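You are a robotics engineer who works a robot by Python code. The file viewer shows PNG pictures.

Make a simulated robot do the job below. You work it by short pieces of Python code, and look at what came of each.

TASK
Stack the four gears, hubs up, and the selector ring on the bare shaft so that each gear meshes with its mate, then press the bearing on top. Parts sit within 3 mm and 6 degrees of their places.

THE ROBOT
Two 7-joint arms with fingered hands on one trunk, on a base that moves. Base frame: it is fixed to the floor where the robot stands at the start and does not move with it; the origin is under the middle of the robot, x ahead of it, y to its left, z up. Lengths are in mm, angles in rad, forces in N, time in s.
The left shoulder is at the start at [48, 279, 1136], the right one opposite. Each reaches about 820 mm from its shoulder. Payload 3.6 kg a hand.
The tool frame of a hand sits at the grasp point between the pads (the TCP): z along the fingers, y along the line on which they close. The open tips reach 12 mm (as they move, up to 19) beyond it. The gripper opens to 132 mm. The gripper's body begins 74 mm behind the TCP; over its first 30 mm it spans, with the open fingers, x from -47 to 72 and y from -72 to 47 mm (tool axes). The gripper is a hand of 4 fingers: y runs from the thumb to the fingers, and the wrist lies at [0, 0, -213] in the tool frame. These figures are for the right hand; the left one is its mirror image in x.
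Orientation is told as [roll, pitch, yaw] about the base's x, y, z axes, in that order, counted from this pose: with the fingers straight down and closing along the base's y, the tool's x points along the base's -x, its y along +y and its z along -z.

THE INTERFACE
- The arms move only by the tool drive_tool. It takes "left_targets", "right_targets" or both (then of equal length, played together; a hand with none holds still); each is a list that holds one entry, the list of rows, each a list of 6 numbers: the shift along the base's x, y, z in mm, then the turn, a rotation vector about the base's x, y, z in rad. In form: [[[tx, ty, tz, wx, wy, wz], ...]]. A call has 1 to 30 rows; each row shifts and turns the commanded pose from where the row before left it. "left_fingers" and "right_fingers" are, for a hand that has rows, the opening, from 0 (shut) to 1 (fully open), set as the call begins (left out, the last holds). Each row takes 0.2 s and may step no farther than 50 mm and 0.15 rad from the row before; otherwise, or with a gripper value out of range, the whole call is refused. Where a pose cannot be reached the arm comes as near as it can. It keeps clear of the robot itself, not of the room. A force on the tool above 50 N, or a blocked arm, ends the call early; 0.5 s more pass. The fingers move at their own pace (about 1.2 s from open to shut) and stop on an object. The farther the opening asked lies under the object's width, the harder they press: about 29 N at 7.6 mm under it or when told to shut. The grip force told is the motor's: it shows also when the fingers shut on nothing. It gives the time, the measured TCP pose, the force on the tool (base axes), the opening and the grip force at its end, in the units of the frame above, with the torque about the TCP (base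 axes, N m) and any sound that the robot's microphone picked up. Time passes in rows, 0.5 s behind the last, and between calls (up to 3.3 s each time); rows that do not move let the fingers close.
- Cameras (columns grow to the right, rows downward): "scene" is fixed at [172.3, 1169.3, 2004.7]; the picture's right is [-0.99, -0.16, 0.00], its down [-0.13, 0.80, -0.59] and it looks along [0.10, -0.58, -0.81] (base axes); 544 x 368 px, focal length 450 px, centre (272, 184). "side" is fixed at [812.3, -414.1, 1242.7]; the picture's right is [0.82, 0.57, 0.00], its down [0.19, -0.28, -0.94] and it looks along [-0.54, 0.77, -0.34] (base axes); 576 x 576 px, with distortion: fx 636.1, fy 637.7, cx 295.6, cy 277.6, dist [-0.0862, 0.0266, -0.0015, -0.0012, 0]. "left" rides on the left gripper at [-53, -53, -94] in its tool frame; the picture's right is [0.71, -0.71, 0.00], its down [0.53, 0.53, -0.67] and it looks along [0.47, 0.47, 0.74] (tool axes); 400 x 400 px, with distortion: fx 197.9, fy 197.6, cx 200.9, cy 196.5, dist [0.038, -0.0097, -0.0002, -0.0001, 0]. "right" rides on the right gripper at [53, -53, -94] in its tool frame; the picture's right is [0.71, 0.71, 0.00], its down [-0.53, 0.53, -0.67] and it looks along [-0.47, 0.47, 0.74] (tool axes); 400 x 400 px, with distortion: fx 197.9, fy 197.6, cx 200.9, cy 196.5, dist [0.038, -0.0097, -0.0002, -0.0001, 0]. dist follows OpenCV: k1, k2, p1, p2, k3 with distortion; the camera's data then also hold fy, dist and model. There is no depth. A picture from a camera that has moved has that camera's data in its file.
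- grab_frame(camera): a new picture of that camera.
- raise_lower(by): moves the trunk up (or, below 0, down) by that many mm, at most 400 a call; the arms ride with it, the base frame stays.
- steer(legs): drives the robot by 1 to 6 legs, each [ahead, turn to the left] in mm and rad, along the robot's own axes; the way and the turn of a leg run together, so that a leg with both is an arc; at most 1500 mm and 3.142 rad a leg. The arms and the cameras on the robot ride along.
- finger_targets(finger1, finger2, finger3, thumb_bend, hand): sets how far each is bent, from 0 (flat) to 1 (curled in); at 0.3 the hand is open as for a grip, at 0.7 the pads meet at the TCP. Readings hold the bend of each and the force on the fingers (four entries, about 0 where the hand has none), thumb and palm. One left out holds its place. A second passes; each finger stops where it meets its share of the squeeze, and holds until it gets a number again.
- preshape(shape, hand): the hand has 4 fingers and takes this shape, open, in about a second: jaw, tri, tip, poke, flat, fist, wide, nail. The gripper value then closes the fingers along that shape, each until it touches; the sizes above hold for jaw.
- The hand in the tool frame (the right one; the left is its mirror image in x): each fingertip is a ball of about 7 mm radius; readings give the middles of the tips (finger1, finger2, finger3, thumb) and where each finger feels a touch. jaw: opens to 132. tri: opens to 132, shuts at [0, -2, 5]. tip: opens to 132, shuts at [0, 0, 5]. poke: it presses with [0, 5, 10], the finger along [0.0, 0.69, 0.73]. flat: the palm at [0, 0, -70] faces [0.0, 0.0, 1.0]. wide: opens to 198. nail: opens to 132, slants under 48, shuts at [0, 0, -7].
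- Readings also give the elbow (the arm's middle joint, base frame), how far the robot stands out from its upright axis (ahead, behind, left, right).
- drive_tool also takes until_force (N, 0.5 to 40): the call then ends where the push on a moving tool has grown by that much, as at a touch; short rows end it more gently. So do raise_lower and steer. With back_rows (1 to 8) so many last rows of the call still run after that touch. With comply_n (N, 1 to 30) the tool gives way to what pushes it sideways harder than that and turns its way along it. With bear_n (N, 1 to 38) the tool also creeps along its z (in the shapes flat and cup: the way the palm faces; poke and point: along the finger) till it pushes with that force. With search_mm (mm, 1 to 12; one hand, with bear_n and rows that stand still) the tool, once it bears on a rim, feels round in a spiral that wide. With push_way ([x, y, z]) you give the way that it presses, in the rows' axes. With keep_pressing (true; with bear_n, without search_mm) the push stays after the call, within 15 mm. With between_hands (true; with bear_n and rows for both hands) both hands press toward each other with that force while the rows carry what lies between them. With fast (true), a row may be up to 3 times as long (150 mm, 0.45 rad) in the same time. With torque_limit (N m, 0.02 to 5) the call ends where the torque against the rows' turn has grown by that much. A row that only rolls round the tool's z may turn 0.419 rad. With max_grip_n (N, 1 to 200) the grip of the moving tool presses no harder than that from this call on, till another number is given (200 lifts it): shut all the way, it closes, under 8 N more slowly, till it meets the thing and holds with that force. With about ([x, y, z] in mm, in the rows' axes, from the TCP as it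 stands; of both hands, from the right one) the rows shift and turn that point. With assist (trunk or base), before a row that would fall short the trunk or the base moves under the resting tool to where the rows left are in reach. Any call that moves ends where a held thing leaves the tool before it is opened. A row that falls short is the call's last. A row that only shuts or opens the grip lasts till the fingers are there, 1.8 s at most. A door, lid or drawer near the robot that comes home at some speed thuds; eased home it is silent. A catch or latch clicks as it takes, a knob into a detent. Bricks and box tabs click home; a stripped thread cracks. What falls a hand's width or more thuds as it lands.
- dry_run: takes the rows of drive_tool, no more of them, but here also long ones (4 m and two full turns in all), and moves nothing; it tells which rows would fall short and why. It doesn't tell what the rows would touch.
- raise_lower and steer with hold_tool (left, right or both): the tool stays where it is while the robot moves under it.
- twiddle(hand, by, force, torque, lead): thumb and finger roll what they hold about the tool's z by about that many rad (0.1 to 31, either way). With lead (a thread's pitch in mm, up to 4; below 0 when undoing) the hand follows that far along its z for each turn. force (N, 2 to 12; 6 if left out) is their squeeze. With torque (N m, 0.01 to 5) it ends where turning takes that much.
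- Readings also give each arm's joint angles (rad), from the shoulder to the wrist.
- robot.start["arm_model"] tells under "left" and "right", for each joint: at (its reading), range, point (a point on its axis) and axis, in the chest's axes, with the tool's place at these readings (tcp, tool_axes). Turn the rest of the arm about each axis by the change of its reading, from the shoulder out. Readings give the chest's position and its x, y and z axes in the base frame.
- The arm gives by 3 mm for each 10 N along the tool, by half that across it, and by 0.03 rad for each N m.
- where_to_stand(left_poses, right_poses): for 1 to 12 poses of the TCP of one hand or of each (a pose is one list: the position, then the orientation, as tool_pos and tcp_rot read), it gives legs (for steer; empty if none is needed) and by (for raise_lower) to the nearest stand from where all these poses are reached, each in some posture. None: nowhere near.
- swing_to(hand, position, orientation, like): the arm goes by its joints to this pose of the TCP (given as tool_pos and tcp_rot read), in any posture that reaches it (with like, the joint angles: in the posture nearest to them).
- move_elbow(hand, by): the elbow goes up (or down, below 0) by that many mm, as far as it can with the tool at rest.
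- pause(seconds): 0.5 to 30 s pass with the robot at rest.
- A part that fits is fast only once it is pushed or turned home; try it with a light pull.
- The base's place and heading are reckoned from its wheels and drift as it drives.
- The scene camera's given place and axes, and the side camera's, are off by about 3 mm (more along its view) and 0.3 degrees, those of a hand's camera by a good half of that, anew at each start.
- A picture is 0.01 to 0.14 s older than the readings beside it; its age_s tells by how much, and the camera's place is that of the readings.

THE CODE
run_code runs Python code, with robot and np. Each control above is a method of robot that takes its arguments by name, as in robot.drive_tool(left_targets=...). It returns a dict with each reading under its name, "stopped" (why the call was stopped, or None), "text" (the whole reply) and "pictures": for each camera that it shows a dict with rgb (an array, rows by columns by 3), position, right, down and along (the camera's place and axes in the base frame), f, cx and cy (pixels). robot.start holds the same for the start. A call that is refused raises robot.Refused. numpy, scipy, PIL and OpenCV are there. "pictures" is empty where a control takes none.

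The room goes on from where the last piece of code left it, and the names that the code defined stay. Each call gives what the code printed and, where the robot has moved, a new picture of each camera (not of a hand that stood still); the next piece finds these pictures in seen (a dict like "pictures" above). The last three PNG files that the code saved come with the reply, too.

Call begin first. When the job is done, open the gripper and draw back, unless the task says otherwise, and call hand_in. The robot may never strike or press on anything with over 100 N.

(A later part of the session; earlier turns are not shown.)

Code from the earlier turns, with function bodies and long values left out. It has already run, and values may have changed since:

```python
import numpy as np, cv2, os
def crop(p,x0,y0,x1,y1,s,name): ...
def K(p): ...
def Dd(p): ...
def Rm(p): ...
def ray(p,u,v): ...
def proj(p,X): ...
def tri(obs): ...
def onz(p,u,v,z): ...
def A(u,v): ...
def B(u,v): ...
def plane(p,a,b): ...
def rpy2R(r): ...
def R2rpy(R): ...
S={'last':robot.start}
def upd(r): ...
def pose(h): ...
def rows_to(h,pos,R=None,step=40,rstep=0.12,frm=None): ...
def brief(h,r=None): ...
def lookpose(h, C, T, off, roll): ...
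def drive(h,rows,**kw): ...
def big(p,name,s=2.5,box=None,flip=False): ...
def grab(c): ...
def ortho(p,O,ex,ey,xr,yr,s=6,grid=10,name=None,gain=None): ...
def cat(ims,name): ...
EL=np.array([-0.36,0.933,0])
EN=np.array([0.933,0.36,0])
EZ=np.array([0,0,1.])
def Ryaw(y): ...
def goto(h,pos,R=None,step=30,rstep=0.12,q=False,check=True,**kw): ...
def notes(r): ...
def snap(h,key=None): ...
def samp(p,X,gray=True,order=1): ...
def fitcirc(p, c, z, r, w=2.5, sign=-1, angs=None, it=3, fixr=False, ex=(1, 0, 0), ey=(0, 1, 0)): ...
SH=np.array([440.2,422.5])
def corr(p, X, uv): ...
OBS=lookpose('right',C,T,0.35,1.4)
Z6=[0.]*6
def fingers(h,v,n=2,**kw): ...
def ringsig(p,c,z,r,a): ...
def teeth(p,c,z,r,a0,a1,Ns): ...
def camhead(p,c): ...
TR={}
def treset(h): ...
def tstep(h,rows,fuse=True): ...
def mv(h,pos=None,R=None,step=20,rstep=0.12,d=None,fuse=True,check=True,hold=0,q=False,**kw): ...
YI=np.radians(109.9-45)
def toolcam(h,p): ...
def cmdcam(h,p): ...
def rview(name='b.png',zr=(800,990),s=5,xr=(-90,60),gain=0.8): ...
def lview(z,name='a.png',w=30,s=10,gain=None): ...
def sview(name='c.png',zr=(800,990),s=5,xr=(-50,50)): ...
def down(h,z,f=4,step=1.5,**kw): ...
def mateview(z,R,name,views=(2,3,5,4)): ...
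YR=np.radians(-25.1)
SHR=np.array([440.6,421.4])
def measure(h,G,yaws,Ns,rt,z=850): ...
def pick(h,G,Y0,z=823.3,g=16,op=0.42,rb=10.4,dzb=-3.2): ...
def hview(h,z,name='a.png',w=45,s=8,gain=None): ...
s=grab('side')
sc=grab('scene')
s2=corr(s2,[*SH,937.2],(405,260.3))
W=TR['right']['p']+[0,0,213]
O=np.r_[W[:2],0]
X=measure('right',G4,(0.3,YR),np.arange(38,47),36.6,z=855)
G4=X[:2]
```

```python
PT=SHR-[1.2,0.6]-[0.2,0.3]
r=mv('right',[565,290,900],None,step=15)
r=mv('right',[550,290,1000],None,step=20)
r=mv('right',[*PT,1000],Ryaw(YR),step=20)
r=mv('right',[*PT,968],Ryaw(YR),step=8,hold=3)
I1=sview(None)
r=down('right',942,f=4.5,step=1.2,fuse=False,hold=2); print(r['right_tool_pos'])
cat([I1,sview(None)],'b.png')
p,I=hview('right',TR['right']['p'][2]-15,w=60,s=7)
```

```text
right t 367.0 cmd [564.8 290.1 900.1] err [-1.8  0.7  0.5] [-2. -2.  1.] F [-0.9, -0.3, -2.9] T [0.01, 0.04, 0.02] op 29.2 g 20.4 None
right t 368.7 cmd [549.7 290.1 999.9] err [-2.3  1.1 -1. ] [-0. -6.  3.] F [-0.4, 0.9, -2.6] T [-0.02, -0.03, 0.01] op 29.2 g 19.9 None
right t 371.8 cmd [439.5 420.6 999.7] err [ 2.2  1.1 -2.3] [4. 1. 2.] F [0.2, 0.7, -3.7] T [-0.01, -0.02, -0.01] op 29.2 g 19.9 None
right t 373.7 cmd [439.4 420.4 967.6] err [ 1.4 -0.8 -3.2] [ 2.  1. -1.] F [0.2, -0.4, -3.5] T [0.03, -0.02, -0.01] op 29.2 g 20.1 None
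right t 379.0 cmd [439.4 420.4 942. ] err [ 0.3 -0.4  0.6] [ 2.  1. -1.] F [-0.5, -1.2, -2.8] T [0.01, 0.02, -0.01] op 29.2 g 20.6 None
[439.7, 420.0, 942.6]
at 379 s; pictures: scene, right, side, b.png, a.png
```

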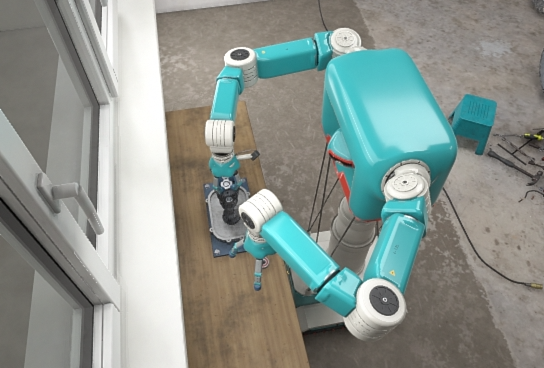

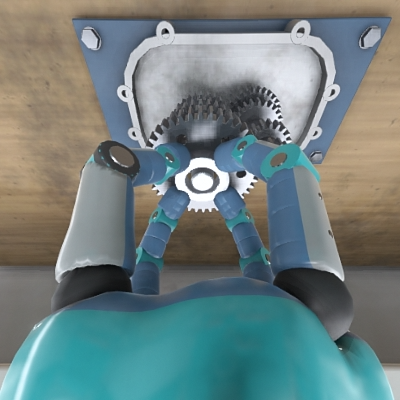

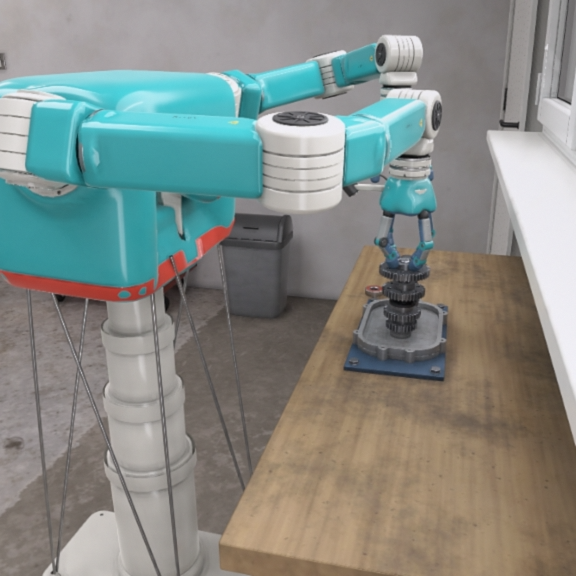

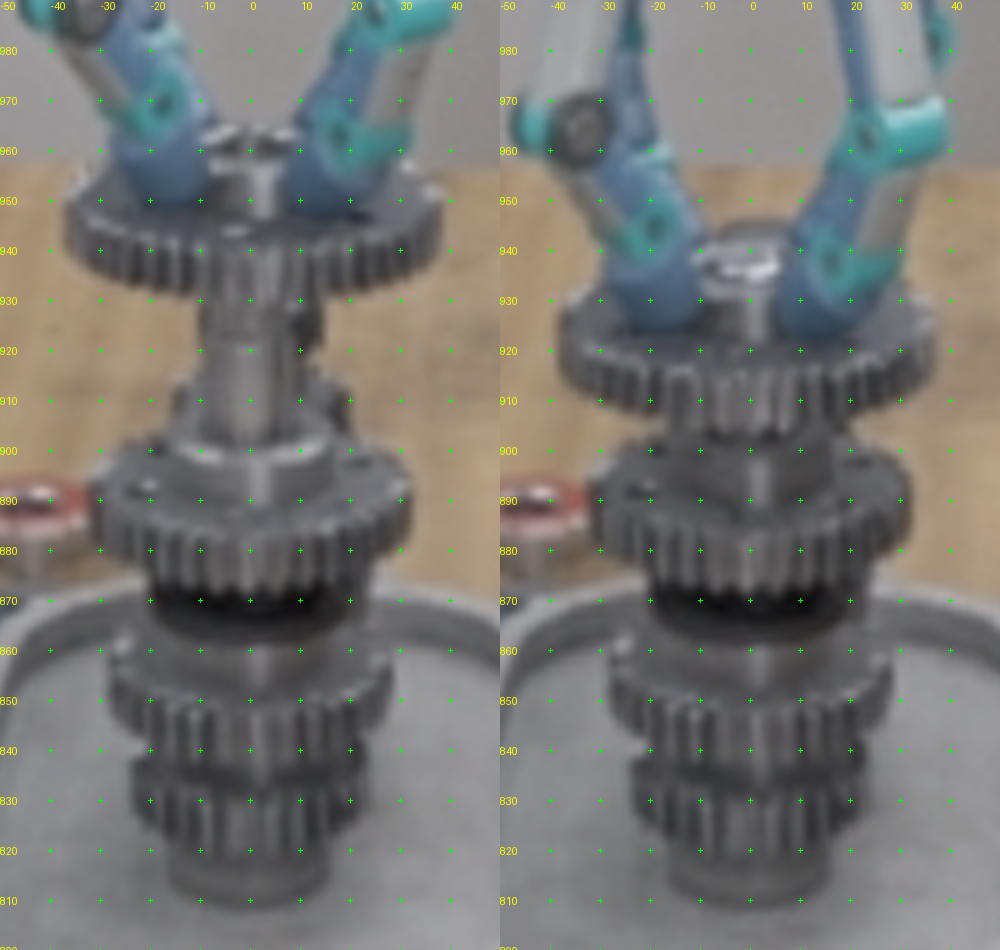

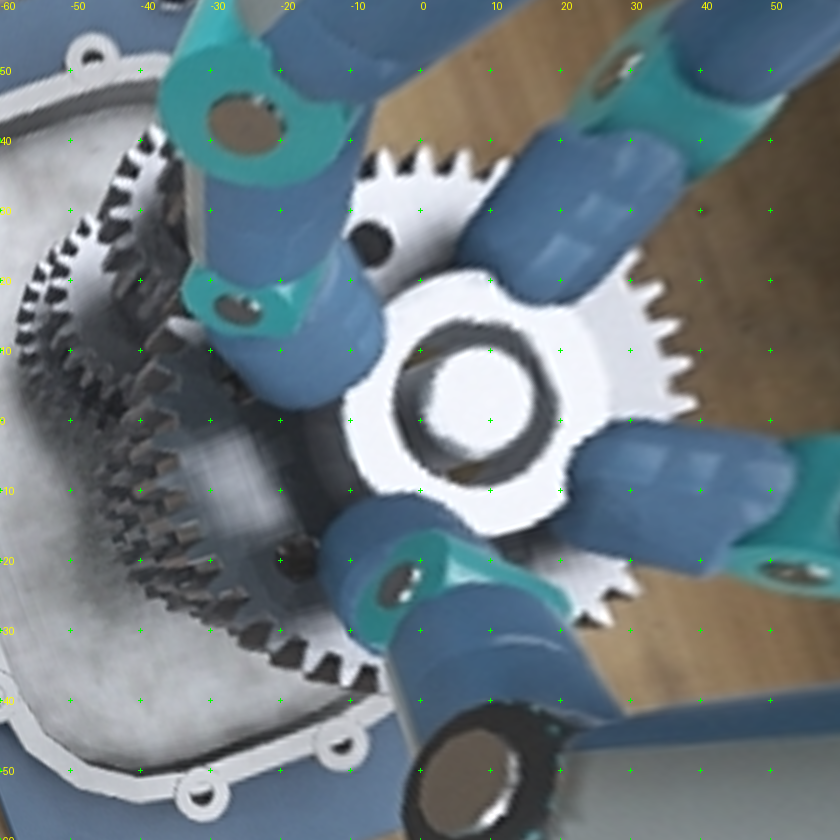

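```python
r=down('right',924,f=5,step=0.7,fuse=False,hold=2)
print(r['right_tool_pos'],r['right_finger forces'])
sview('b.png'); p,I=hview('right',913.5,w=60,s=7,gain=0.8)
```

```text
right t 384.2 cmd [438.7 420.8 929.3] err [0. 0. 0.] [0. 0. 0.] F [-0.1, -1.4, 0.9] T [0.01, 0.0, 0.03] op 29.6 g 19.9 stopped in row 24 (right hand): the force on the tool changed by as much as was asked; the commanded pose now lies on the row's line, as far along as the tool got
  >> stopped in row 24 (right hand): the force on the tool changed by as much as was asked; the commanded pose now lies on the row's line, as far along as the tool got
[438.7, 420.8, 929.3] [17.9, 19.2, 19.2, 0.1, 18.7, 0.0]
at 384 s; pictures: scene, right, side, b.png, a.png
```

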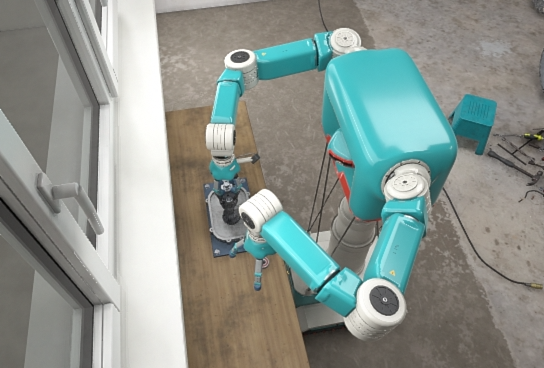

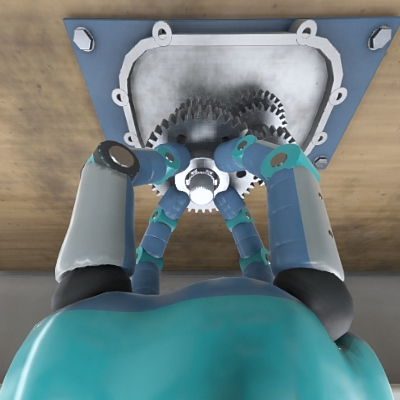

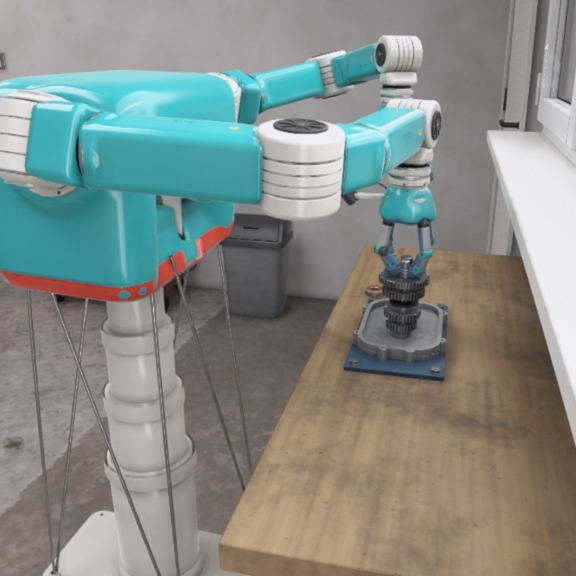

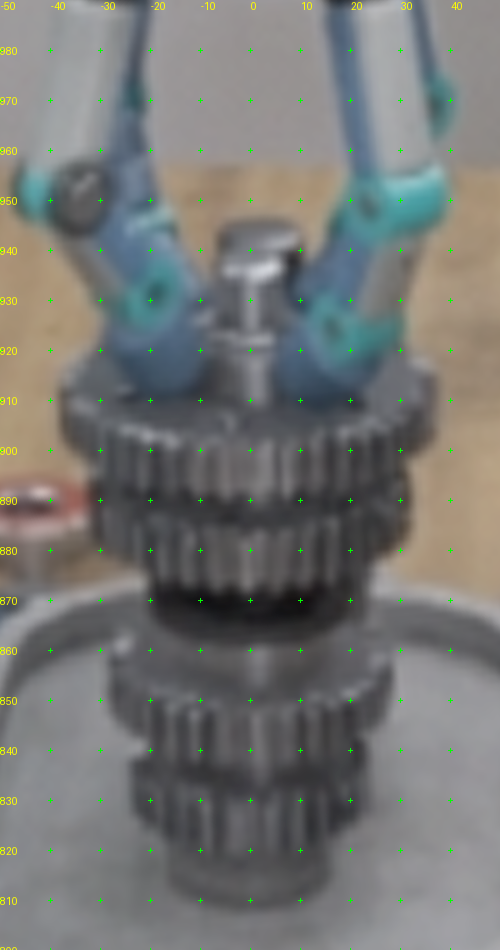

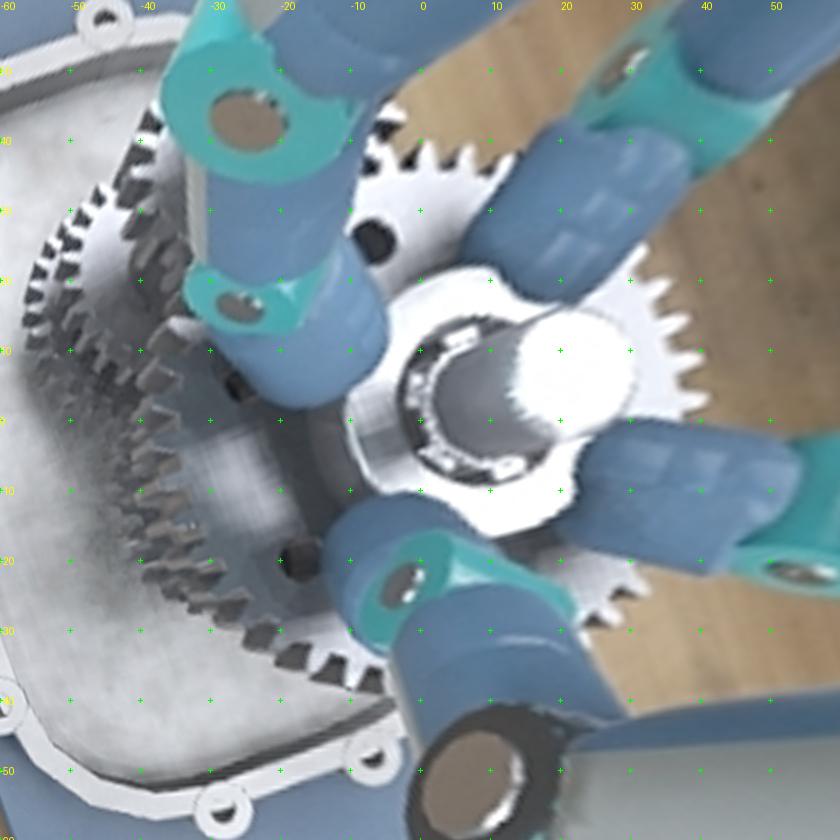

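```python
r=fingers('right',0.33,4); brief('right')
r=mv('right',[439.6,420.6,965],None,step=8,hold=2)
r=fingers('right',1.0,5)
p,I=hview('right',913.5,w=70,s=6,gain=0.9)
r=mv('right',[430,403,1021],Ryaw(0.8),step=20)
r=mv('right',OBS[0]+[10,0,50],OBS[1],step=20)
r=mv('right',*OBS,step=20,hold=2); print(r['right_elbow'])
RC=dict(snap('right'))
ortho(RC,[*SH,0],-EL,EZ,(-90,60),(800,960),6,10,'b.png',0.8)
```

```text
right t 386.4 pos [438.3, 421.0, 927.9] rot [0.002, 0.002, -0.439] F [-0.2, 0.5, 0.0] T [0.0, 0.0, -0.01] open 46.1 grip 0.1 stopped None
right t 388.1 cmd [439.4 420.5 964.8] err [-1.2 -0.9 -1.8] [ 2.  1. -1.] F [0.1, 0.8, 1.1] T [-0.02, 0.01, 0.03] op 46.1 g 0.1 None
right t 393.1 cmd [ 429.6  403.  1021. ] err [-2.8 -0.1  0.1] [ 4.  4. -4.] F [-0.1, -0.1, -0.1] T [0.04, -0.01, -0.03] op 131.8 g 0.1 None
right t 397.4 cmd [375.6 331.  955.6] err [-0.3 -0.1  0.3] [-2. -2. -3.] F [-0.2, 0.1, 1.2] T [0.02, -0.02, -0.01] op 131.8 g 0.0 None
right t 398.6 cmd [365.6 331.  905.4] err [ 0.1 -0.2 -1.3] [-3. -2.  2.] F [0.8, 0.1, 0.8] T [0.01, 0.02, 0.03] op 131.8 g 0.0 None
[210.0, -122.0, 851.2]
at 399 s; pictures: scene, right, side, a.png, b.png
```

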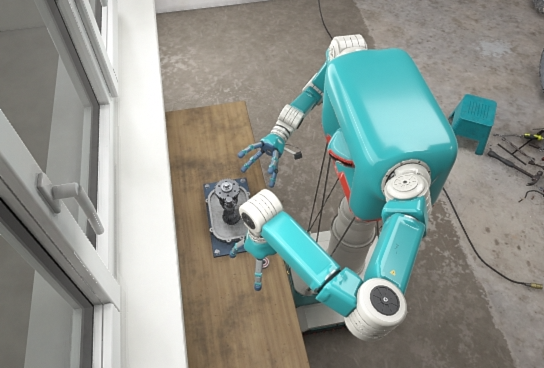

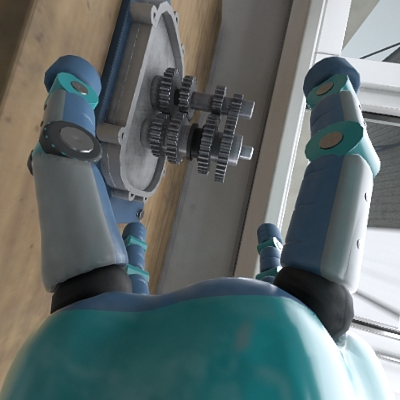

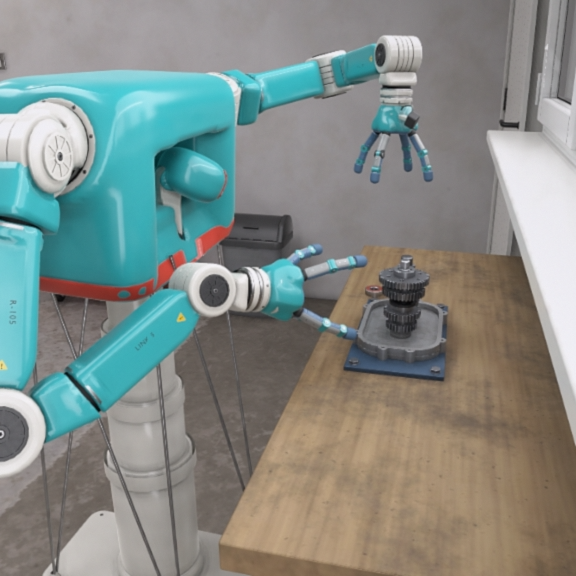

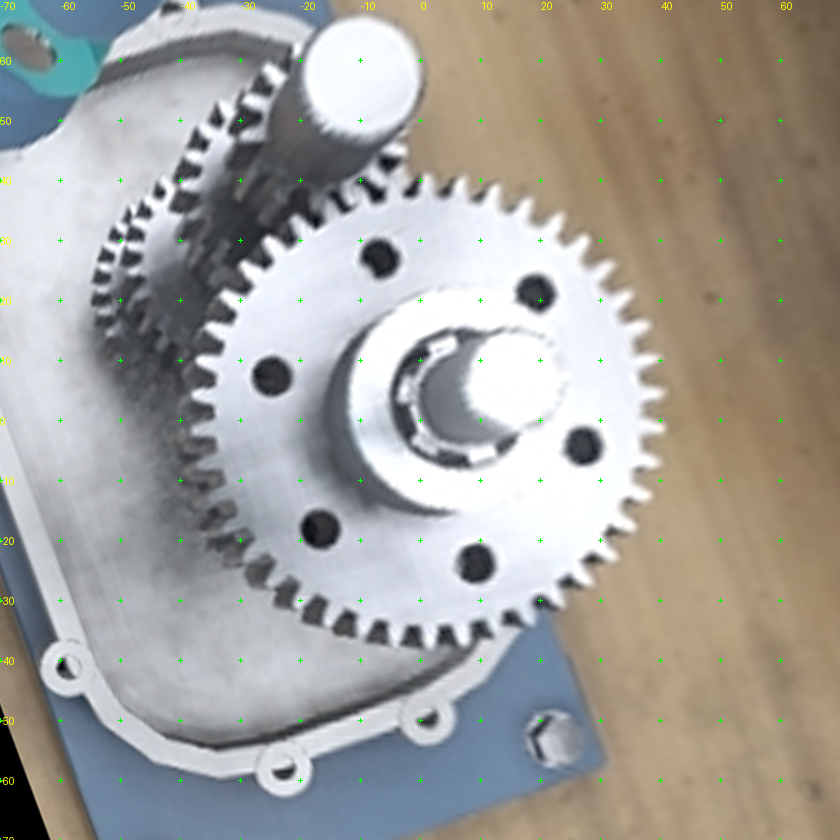

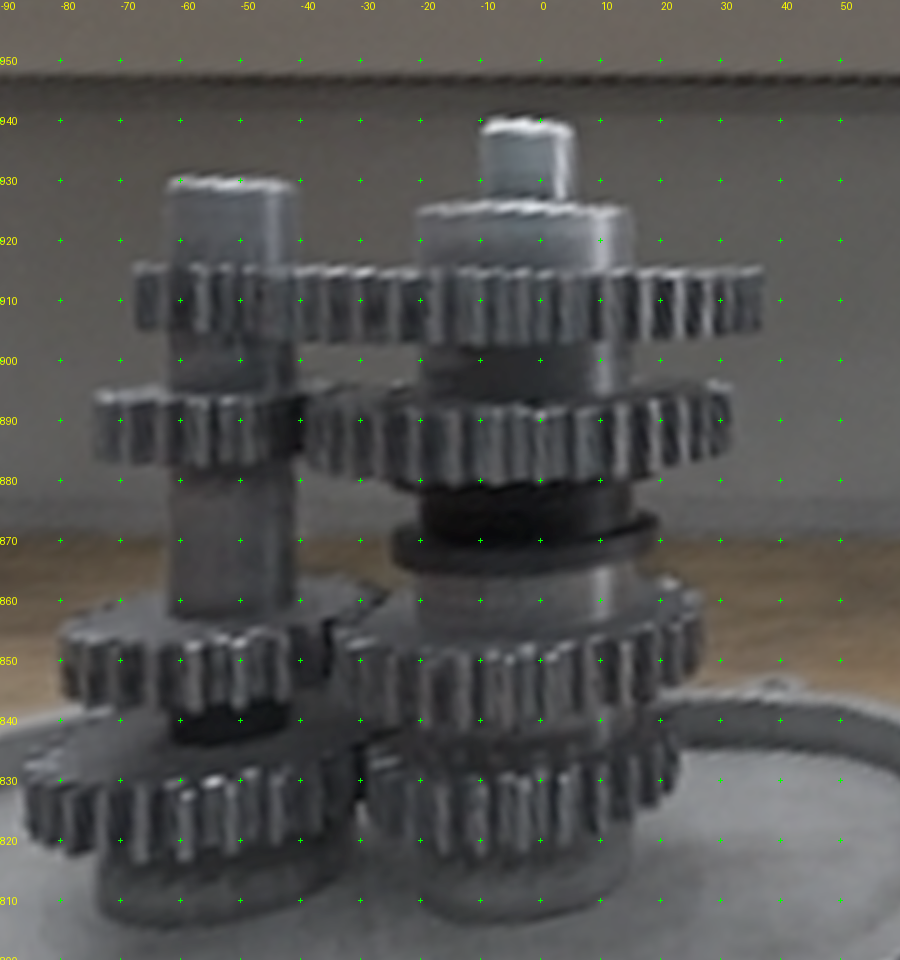

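```python
RC=corr(RC,[*SH,937.2],proj(RC,np.array([*SH,939.3])+2.2*EL)[0])
BG=np.array([305.,595.])
r=fingers('left',0.55,4)
r=mv('left',[*BG,940],Ryaw(0),step=20)
ob=[];ims=[]
for yw in (0,YI):
    r=mv('left',[*BG,842],Ryaw(yw),step=12,hold=3)
    p=cmdcam('left',snap('left')); c,rr,e=fitcirc(p,BG,811,7.7,sign=1,w=3); print(c,rr,e); ob.append((p,*proj(p,[*c,811])[0]))
    ims.append(ortho(p,[*BG,811],[1,0,0],[0,1,0],(-30,30),(-30,30),9,10))
cat(ims,'a.png'); print(tri(ob))
```

```text
left t 402.3 cmd [304.9 595.4 939.9] err [-0.7  2.9 -0.9] [-3. -0.  5.] F [0.5, 0.7, 0.3] T [0.05, -0.04, 0.02] op 72.5 g 0.1 None
left t 404.8 cmd [304.7 595.2 841.8] err [-2.3  1.5 -1.7] [-5. -0.  5.] F [0.2, -0.2, 0.2] T [0.0, -0.02, 0.01] op 72.5 g 0.1 None
[303.22570772 596.99994999] 8.190244606930213 0.3185730043131656
left t 407.7 cmd [304.9 595.1 841.9] err [-0.7  0.9 -0.9] [ 1. -3.  7.] F [0.6, 0.1, -0.3] T [0.02, -0.01, 0.04] op 72.5 g 0.1 None
[305.81809151 594.26849332] 10.83259419977872 0.2610769939065989
(array([306.11302168, 595.04723902, 814.2502192 ]), [array([-1. , -1.7]), array([-0.9,  1.8])])
at 408 s; pictures: scene, left, side, a.png
```

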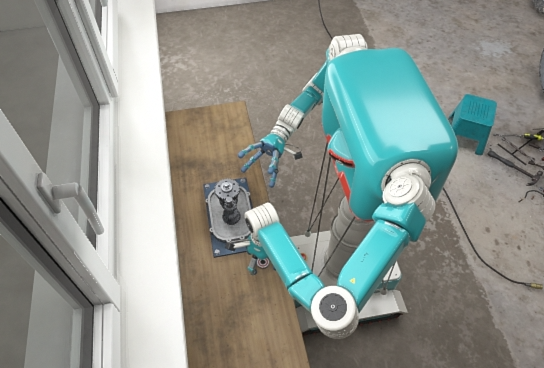

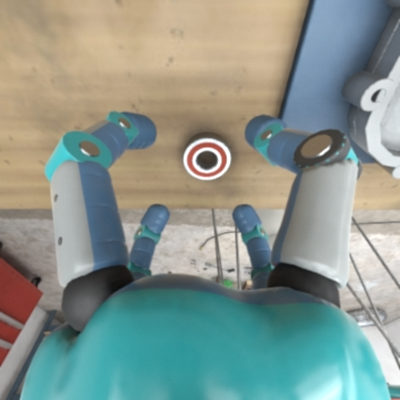

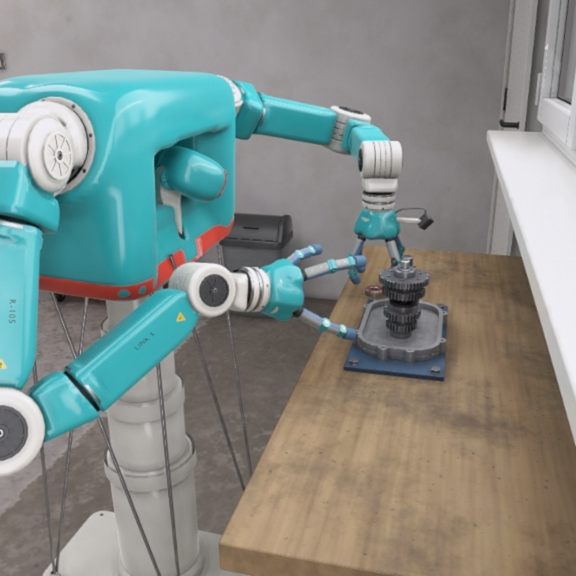

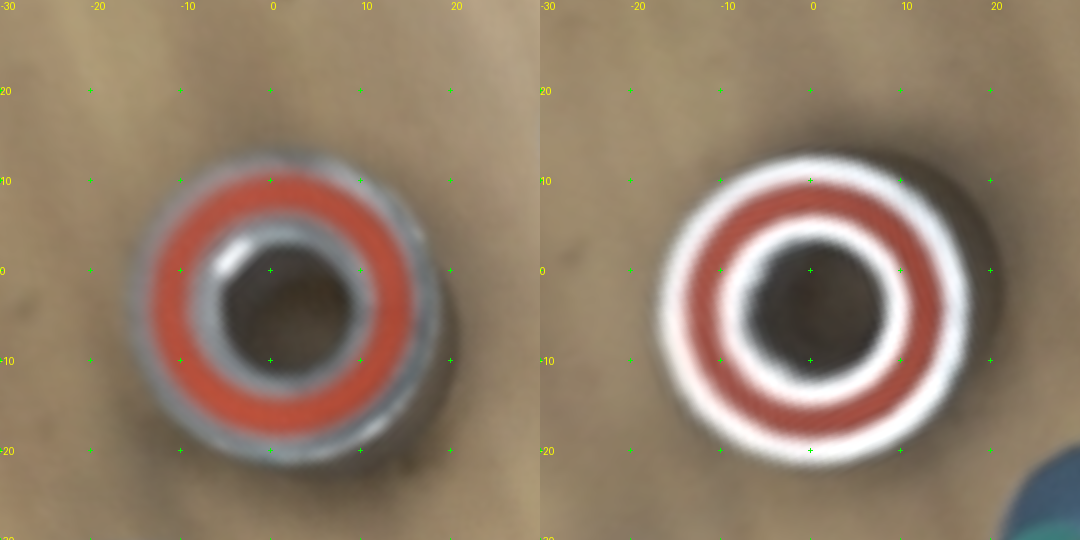

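```python
def redfit(p,c,z):
    q=dict(p); im=p['rgb'].astype(float); red=np.clip(im[...,0]-0.5*(im[...,1]+im[...,2]),0,255); q['rgb']=np.repeat(red[...,None],3,2)
    a=fitcirc(q,c,z,14.5,sign=-1,w=2); b=fitcirc(q,c,z,10.3,sign=1,w=2)
    return (a[0]+b[0])/2,(round(a[1],2),round(b[1],2),(a[0]-b[0]).round(2))
o2=[]
for p,_,_ in ob:
    c,info=redfit(p,[305.8,591],811); print(c,info); o2.append((p,*proj(p,[*c,811])[0]))
X,e=tri(o2); print(X,e); BG=X[:2]
r=mv('left',[*BG,830],Ryaw(YI),step=10,hold=1)
r=fingers('left',0.33,2)
r=down('left',813.6,f=4,step=1.2,hold=2); print(r['left_tool_pos'])
if r['stopped']: r=mv('left',d=[0,0,1.0],hold=1)
r=fingers('left',0.0,8,max_grip_n=20); brief('left'); print(r['left_fingertips'],r['left_finger forces'],r.get('left_touch'))
r=mv('left',d=[0,0,30],step=6,hold=3); print(r['left_fingertips'],r['left_finger forces'],r.get('left_touch'))
p=cmdcam('left',snap('left')); tp=TR['left']['p']
c,info=redfit(p,tp[:2],tp[2]-3); print(c-tp[:2],info)
ortho(p,tp-[0,0,3],[1,0,0],[0,1,0],(-30,30),(-30,30),10,10,'a.png')
```

```text
[306.27104704 591.14174678] (np.float64(14.53), np.float64(10.35), array([ 0.06, -0.07]))
[305.41196485 590.58341497] (np.float64(14.15), np.float64(10.6), array([-0.  , -0.01]))
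[306.39980926 590.81910216 812.11566827] [array([0.2, 0.4]), array([ 0.2, -0.4])]
left t 408.4 cmd [306.3 591.2 829.8] err [-1.1  2.8 -1.2] [2. 0. 8.] F [-0.7, -0.4, 0.3] T [0.02, 0.01, 0.0] op 72.5 g 0.1 None
left t 413.2 cmd [306.1 591.4 813.5] err [-1.2  1.5 -0.8] [ 1. -2.  7.] F [1.4, -0.7, 1.3] T [0.01, 0.0, 0.0] op 43.7 g 0.2 None
[305.1, 592.7, 812.8]
left t 415.2 pos [306.7, 593.6, 812.6] rot [0.001, -0.002, 1.141] F [-1.0, -0.2, 0.0] T [-0.01, 0.01, 0.01] open 30.6 grip 20.4 stopped None
[[-20.6, 0.1, 4.3], [-0.1, 20.9, 5.3], [20.7, 0.8, 3.9], [-0.1, -19.7, 5.1]] [17.1, 17.8, 17.1, 0.0, 18.4, 0.0] [[-17.6, 0.4, 3.1], [-0.1, 17.0, 5.3], [17.6, 0.1, 3.5], [-0.1, -17.1, 5.5]]
left t 416.9 cmd [306.1 591.7 843.3] err [ 0.2  2.5 -1.7] [ 1. -2.  6.] F [0.4, -1.0, -0.4] T [-0.02, -0.02, 0.01] op 30.6 g 20.2 None
[[-20.6, 0.1, 4.3], [-0.1, 20.9, 5.3], [20.7, 0.8, 3.9], [-0.1, -19.7, 5.1]] [17.1, 17.6, 17.0, 0.0, 18.4, 0.0] [[-16.8, -0.1, 4.3], [-0.1, 17.3, 4.9], [16.8, -0.2, 3.4], [0.2, -16.7, 5.0]]
[-1.11567783 -0.40434846] (np.float64(14.34), np.float64(10.61), array([-0.04,  0.11]))
at 417 s; pictures: scene, left, side, a.png
```

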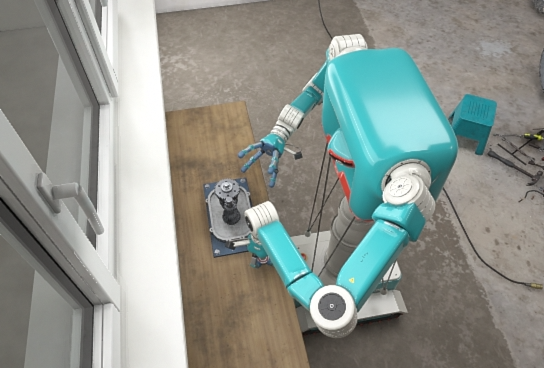

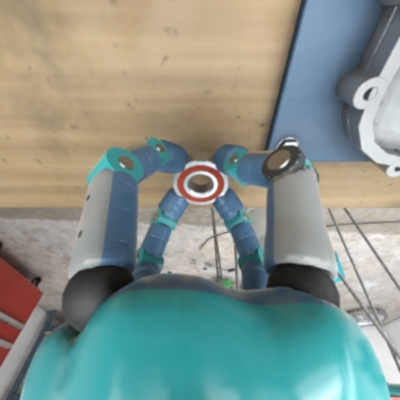

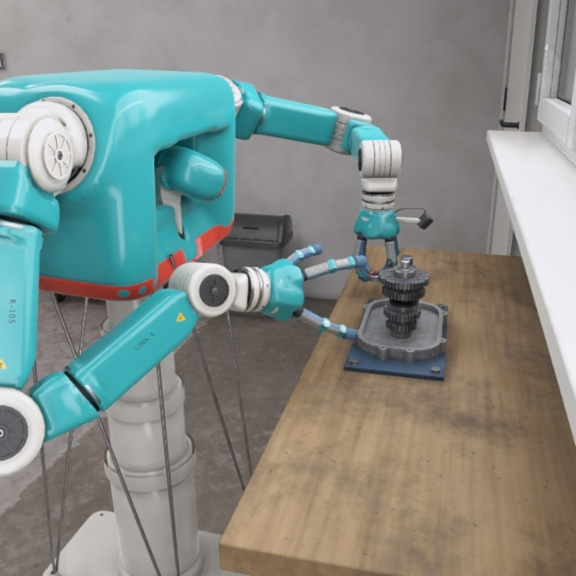

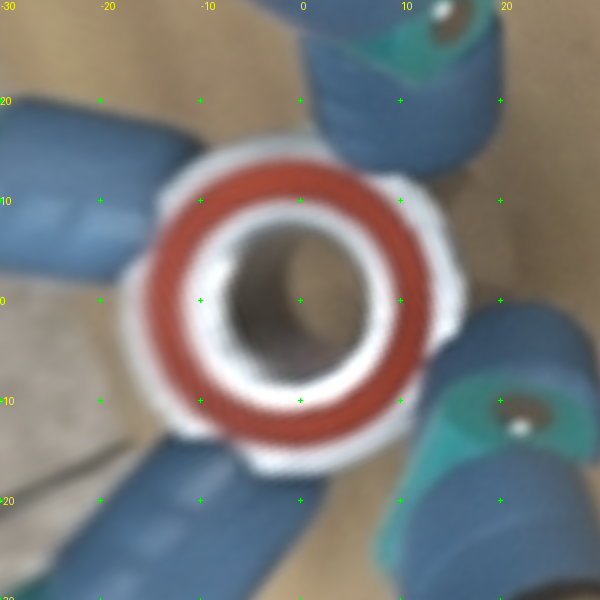

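```python
r=mv('left',[*BG,990],None,step=20)
r=mv('left',[440.3,421.4,990],Ryaw(YI),step=20,hold=1)
r=mv('left',[440.3,421.4,970],Ryaw(YI),step=8,hold=2)
r=mv('left',[440.3,421.4,953],Ryaw(YI),step=5,hold=3)
cat([rview(None,zr=(900,980),xr=(-40,40),s=9),sview(None,zr=(900,980),xr=(-40,40),s=9)],'b.png')
p,I=lview(TR['left']['p'][2]-1.5)
```

```text
left t 419.0 cmd [306.3 590.9 989.8] err [-0.6  0.8 -1.7] [ 0. -2.  7.] F [0.4, 0.5, -0.9] T [-0.01, -0.03, 0.02] op 30.6 g 19.6 None
left t 421.6 cmd [440.4 421.5 989.8] err [ 0.6  0.9 -1.7] [ 4. -5. -4.] F [-0.2, -0.1, -0.4] T [-0.01, 0.02, 0.01] op 30.4 g 20.2 None
left t 422.7 cmd [440.2 421.5 969.4] err [-1.1  0.5 -4.6] [ 3. -7. -4.] F [-0.3, -0.5, -0.6] T [-0.02, 0.0, -0.04] op 30.8 g 20.1 None
left t 424.2 cmd [440.3 421.6 952.7] err [-0.1  1.2 -2.3] [ 2.  4. -1.] F [-0.3, 0.0, -1.4] T [0.0, 0.01, -0.01] op 30.8 g 19.9 None
at 424 s; pictures: scene, left, side, b.png, a.png
```

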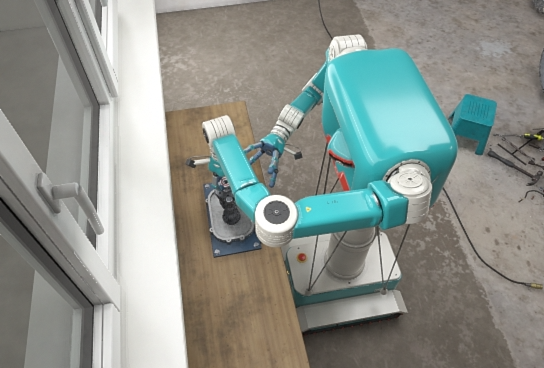

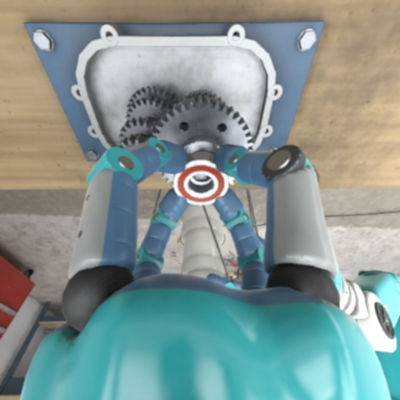

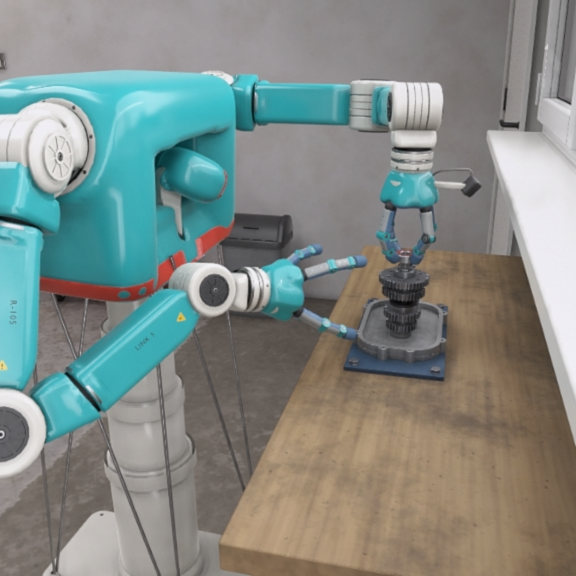

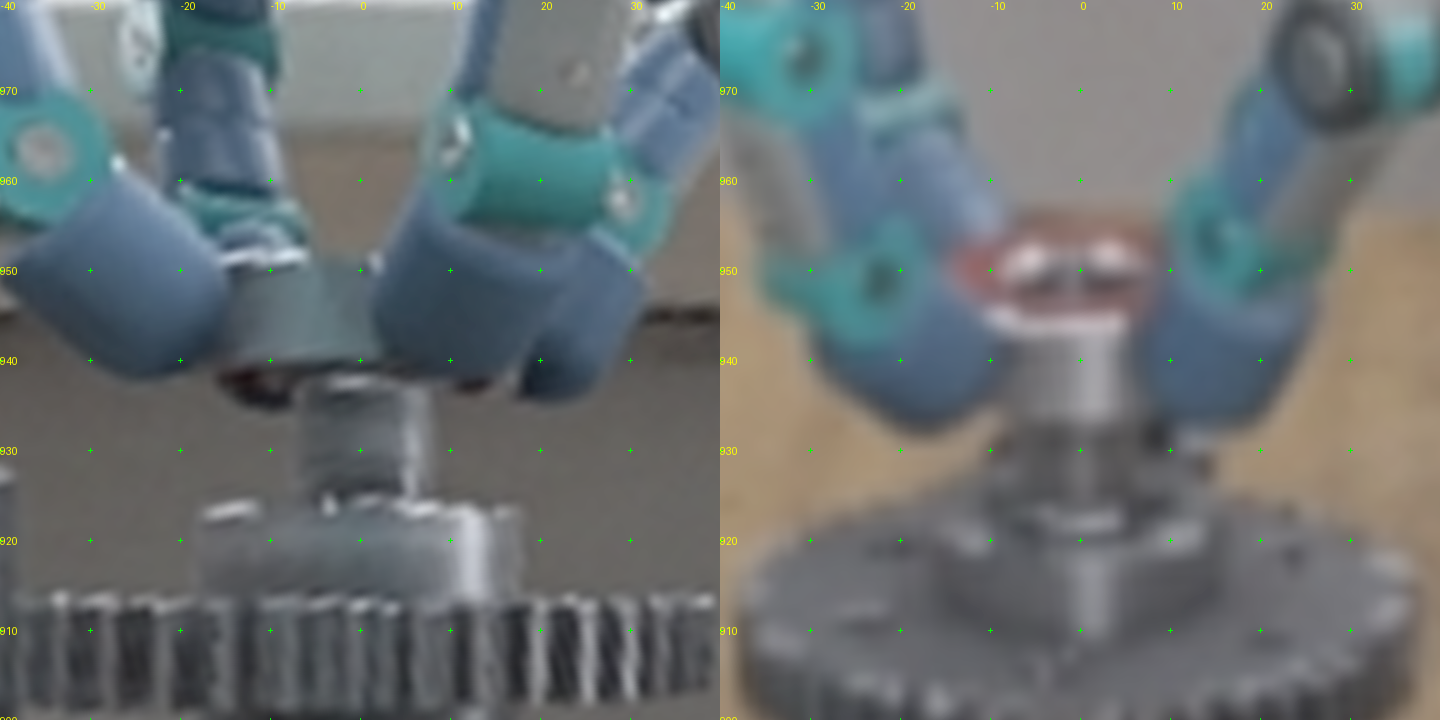

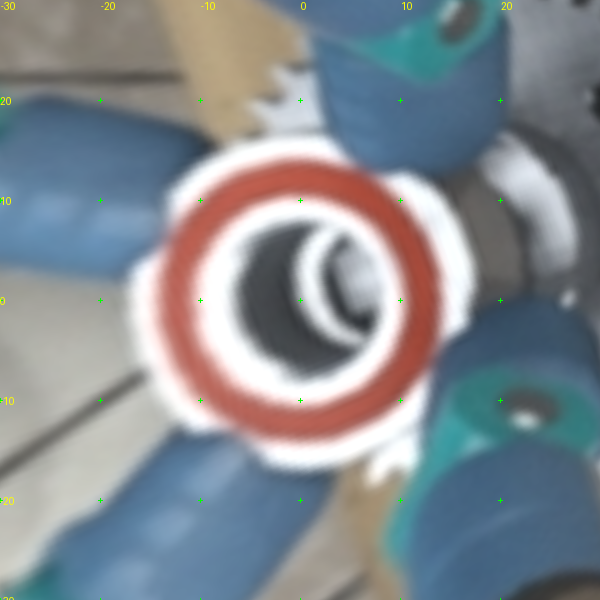

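```python
r=down('left',938,f=5,step=0.6,fuse=False,hold=2); print(r['left_tool_pos'])
r=upd(robot.pause(seconds=1)); brief('left')
cat([rview(None,zr=(900,980),xr=(-40,40),s=9),sview(None,zr=(900,980),xr=(-40,40),s=9)],'b.png')
p,I=lview(TR['left']['p'][2]-1.5)
```

```text
left t 429.8 cmd [440.3 421.6 938. ] err [-0.2 -0.  -0. ] [0. 0. 1.] F [-0.1, 0.4, 1.0] T [0.03, 0.01, -0.01] op 30.8 g 20.4 None
[440.1, 421.5, 938.0]
left t 430.8 pos [440.1, 421.5, 938.0] rot [0.001, 0.0, 1.131] F [0.5, 0.5, 0.0] T [-0.04, 0.01, 0.02] open 30.8 grip 19.7 stopped None
at 431 s; pictures: scene, left, side, b.png, a.png
```

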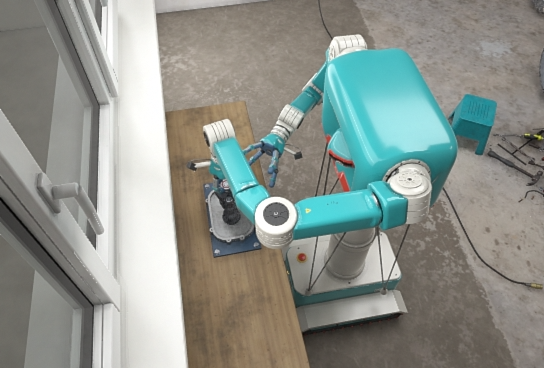

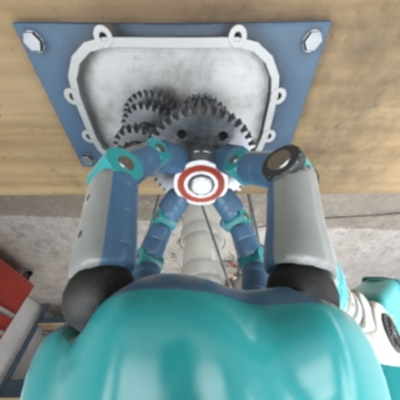

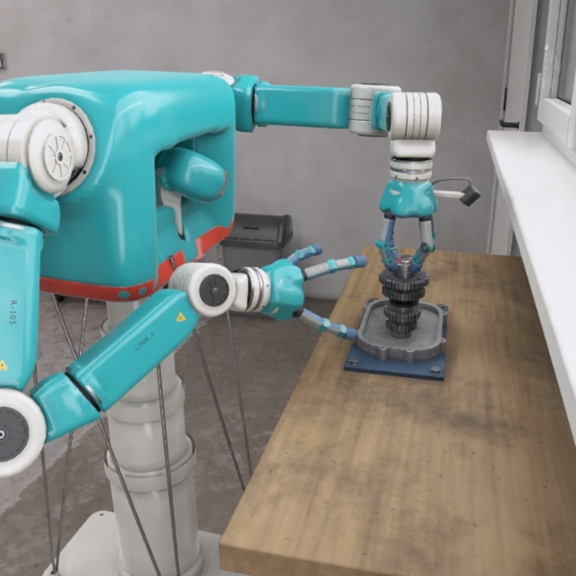

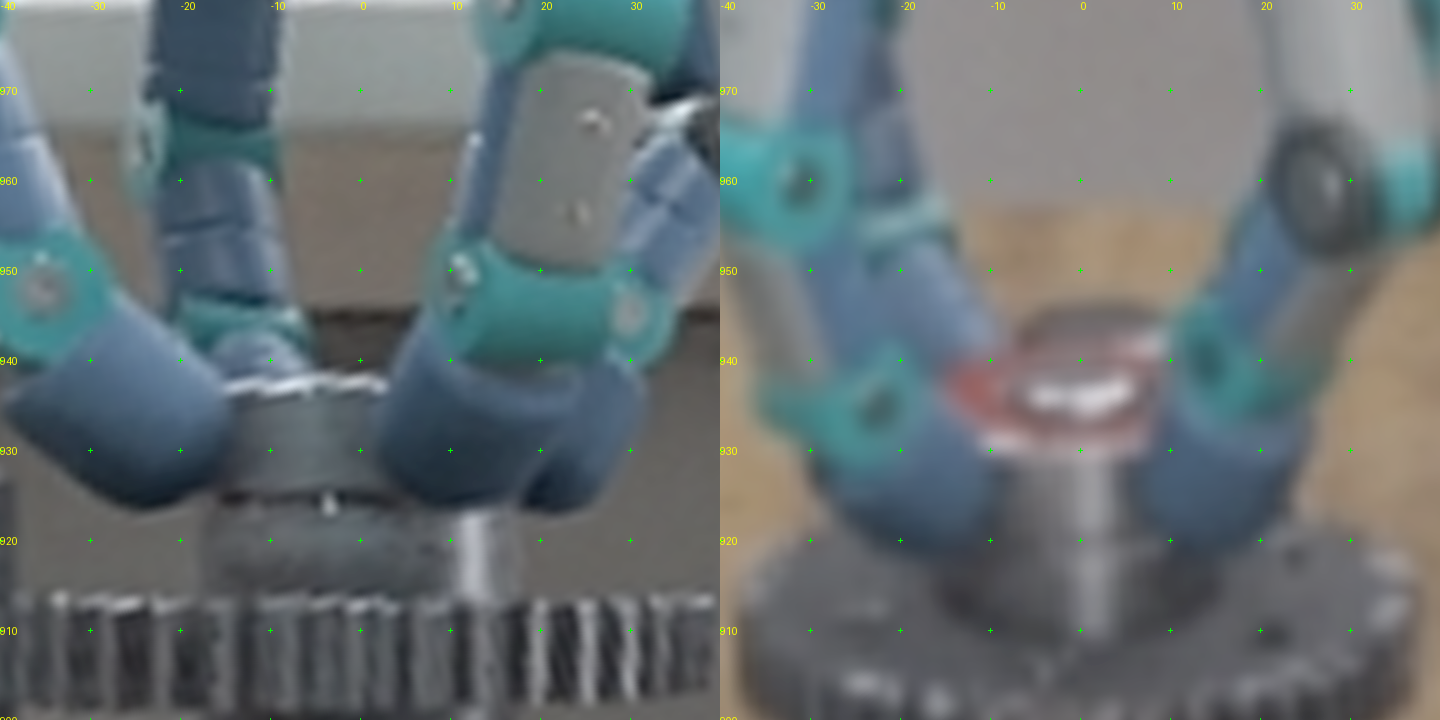

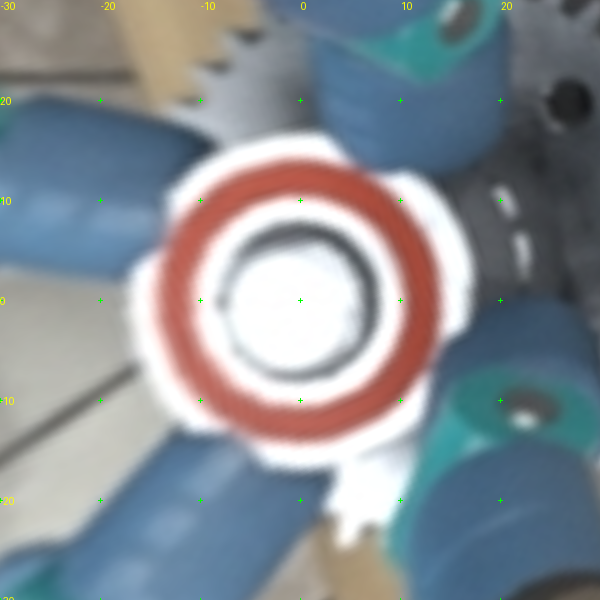

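```python
for f in (10,15):
    r=down('left',TR['left']['p'][2]-9,f=f,step=0.4,fuse=False,hold=2,check=False); print(r['left_tool_pos'],r['left_fingertips'],r.get('left_touch'))
I1=rview(None,zr=(900,980),xr=(-40,40),s=9)
r=drive('left',[Z6]*10,bear_n=30); brief('left'); notes(r); print(r['left_fingertips'],r.get('left_touch'))
cat([I1,rview(None,zr=(900,980),xr=(-40,40),s=9)],'b.png')
```

```text
left t 434.3 cmd [440.2 421.  937.7] err [0. 0. 0.] [0. 0. 0.] F [-1.4, -0.1, 3.9] T [0.02, -0.02, -0.01] op 30.9 g 20.2 stopped in row 15 (left hand): the force on the tool changed by as much as was asked; the commanded pose now lies on the row's line, as far along as the tool got
  >> heard: snap
  >> stopped in row 15 (left hand): the force on the tool changed by as much as was asked; the commanded pose now lies on the row's line, as far along as the tool got
[440.2, 421.0, 937.7] [[-20.6, 0.1, 4.3], [0.1, 19.3, 4.0], [20.7, 0.8, 3.9], [-0.1, -19.7, 5.1]] [[-16.7, 0.0, 4.2], [0.1, 16.6, 4.2], [17.2, 0.2, 4.0], [0.3, -17.3, 5.2]]
left t 439.8 cmd [440.3 421.6 928.7] err [0.3 0.7 8.2] [ -4. -12.  -2.] F [2.0, -1.2, 17.8] T [0.0, -0.01, 0.0] op 31.1 g 19.6 None
[440.6, 422.2, 936.9] [[-20.6, 0.1, 4.3], [0.1, 19.3, 4.0], [19.4, -0.1, 5.0], [-0.1, -19.7, 5.1]] [[-18.1, -0.7, 4.4], [-0.5, 16.9, 4.0], [17.1, 0.1, 4.2], [0.3, -16.7, 4.4]]
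left t 441.9 pos [439.7, 421.5, 935.8] rot [-0.014, -0.001, 1.132] F [0.5, 1.2, 28.5] T [0.02, 0.02, -0.01] open 31.3 grip 19.5 stopped None
[[-20.6, 0.1, 4.3], [0.1, 19.3, 4.0], [20.0, 0.6, 3.0], [-0.1, -19.7, 5.1]] [[-17.4, -0.4, 3.5], [0.1, 17.7, 3.4], [17.2, -0.3, 2.7], [0.4, -16.9, 4.0]]
at 442 s; pictures: scene, left, side, b.png
```

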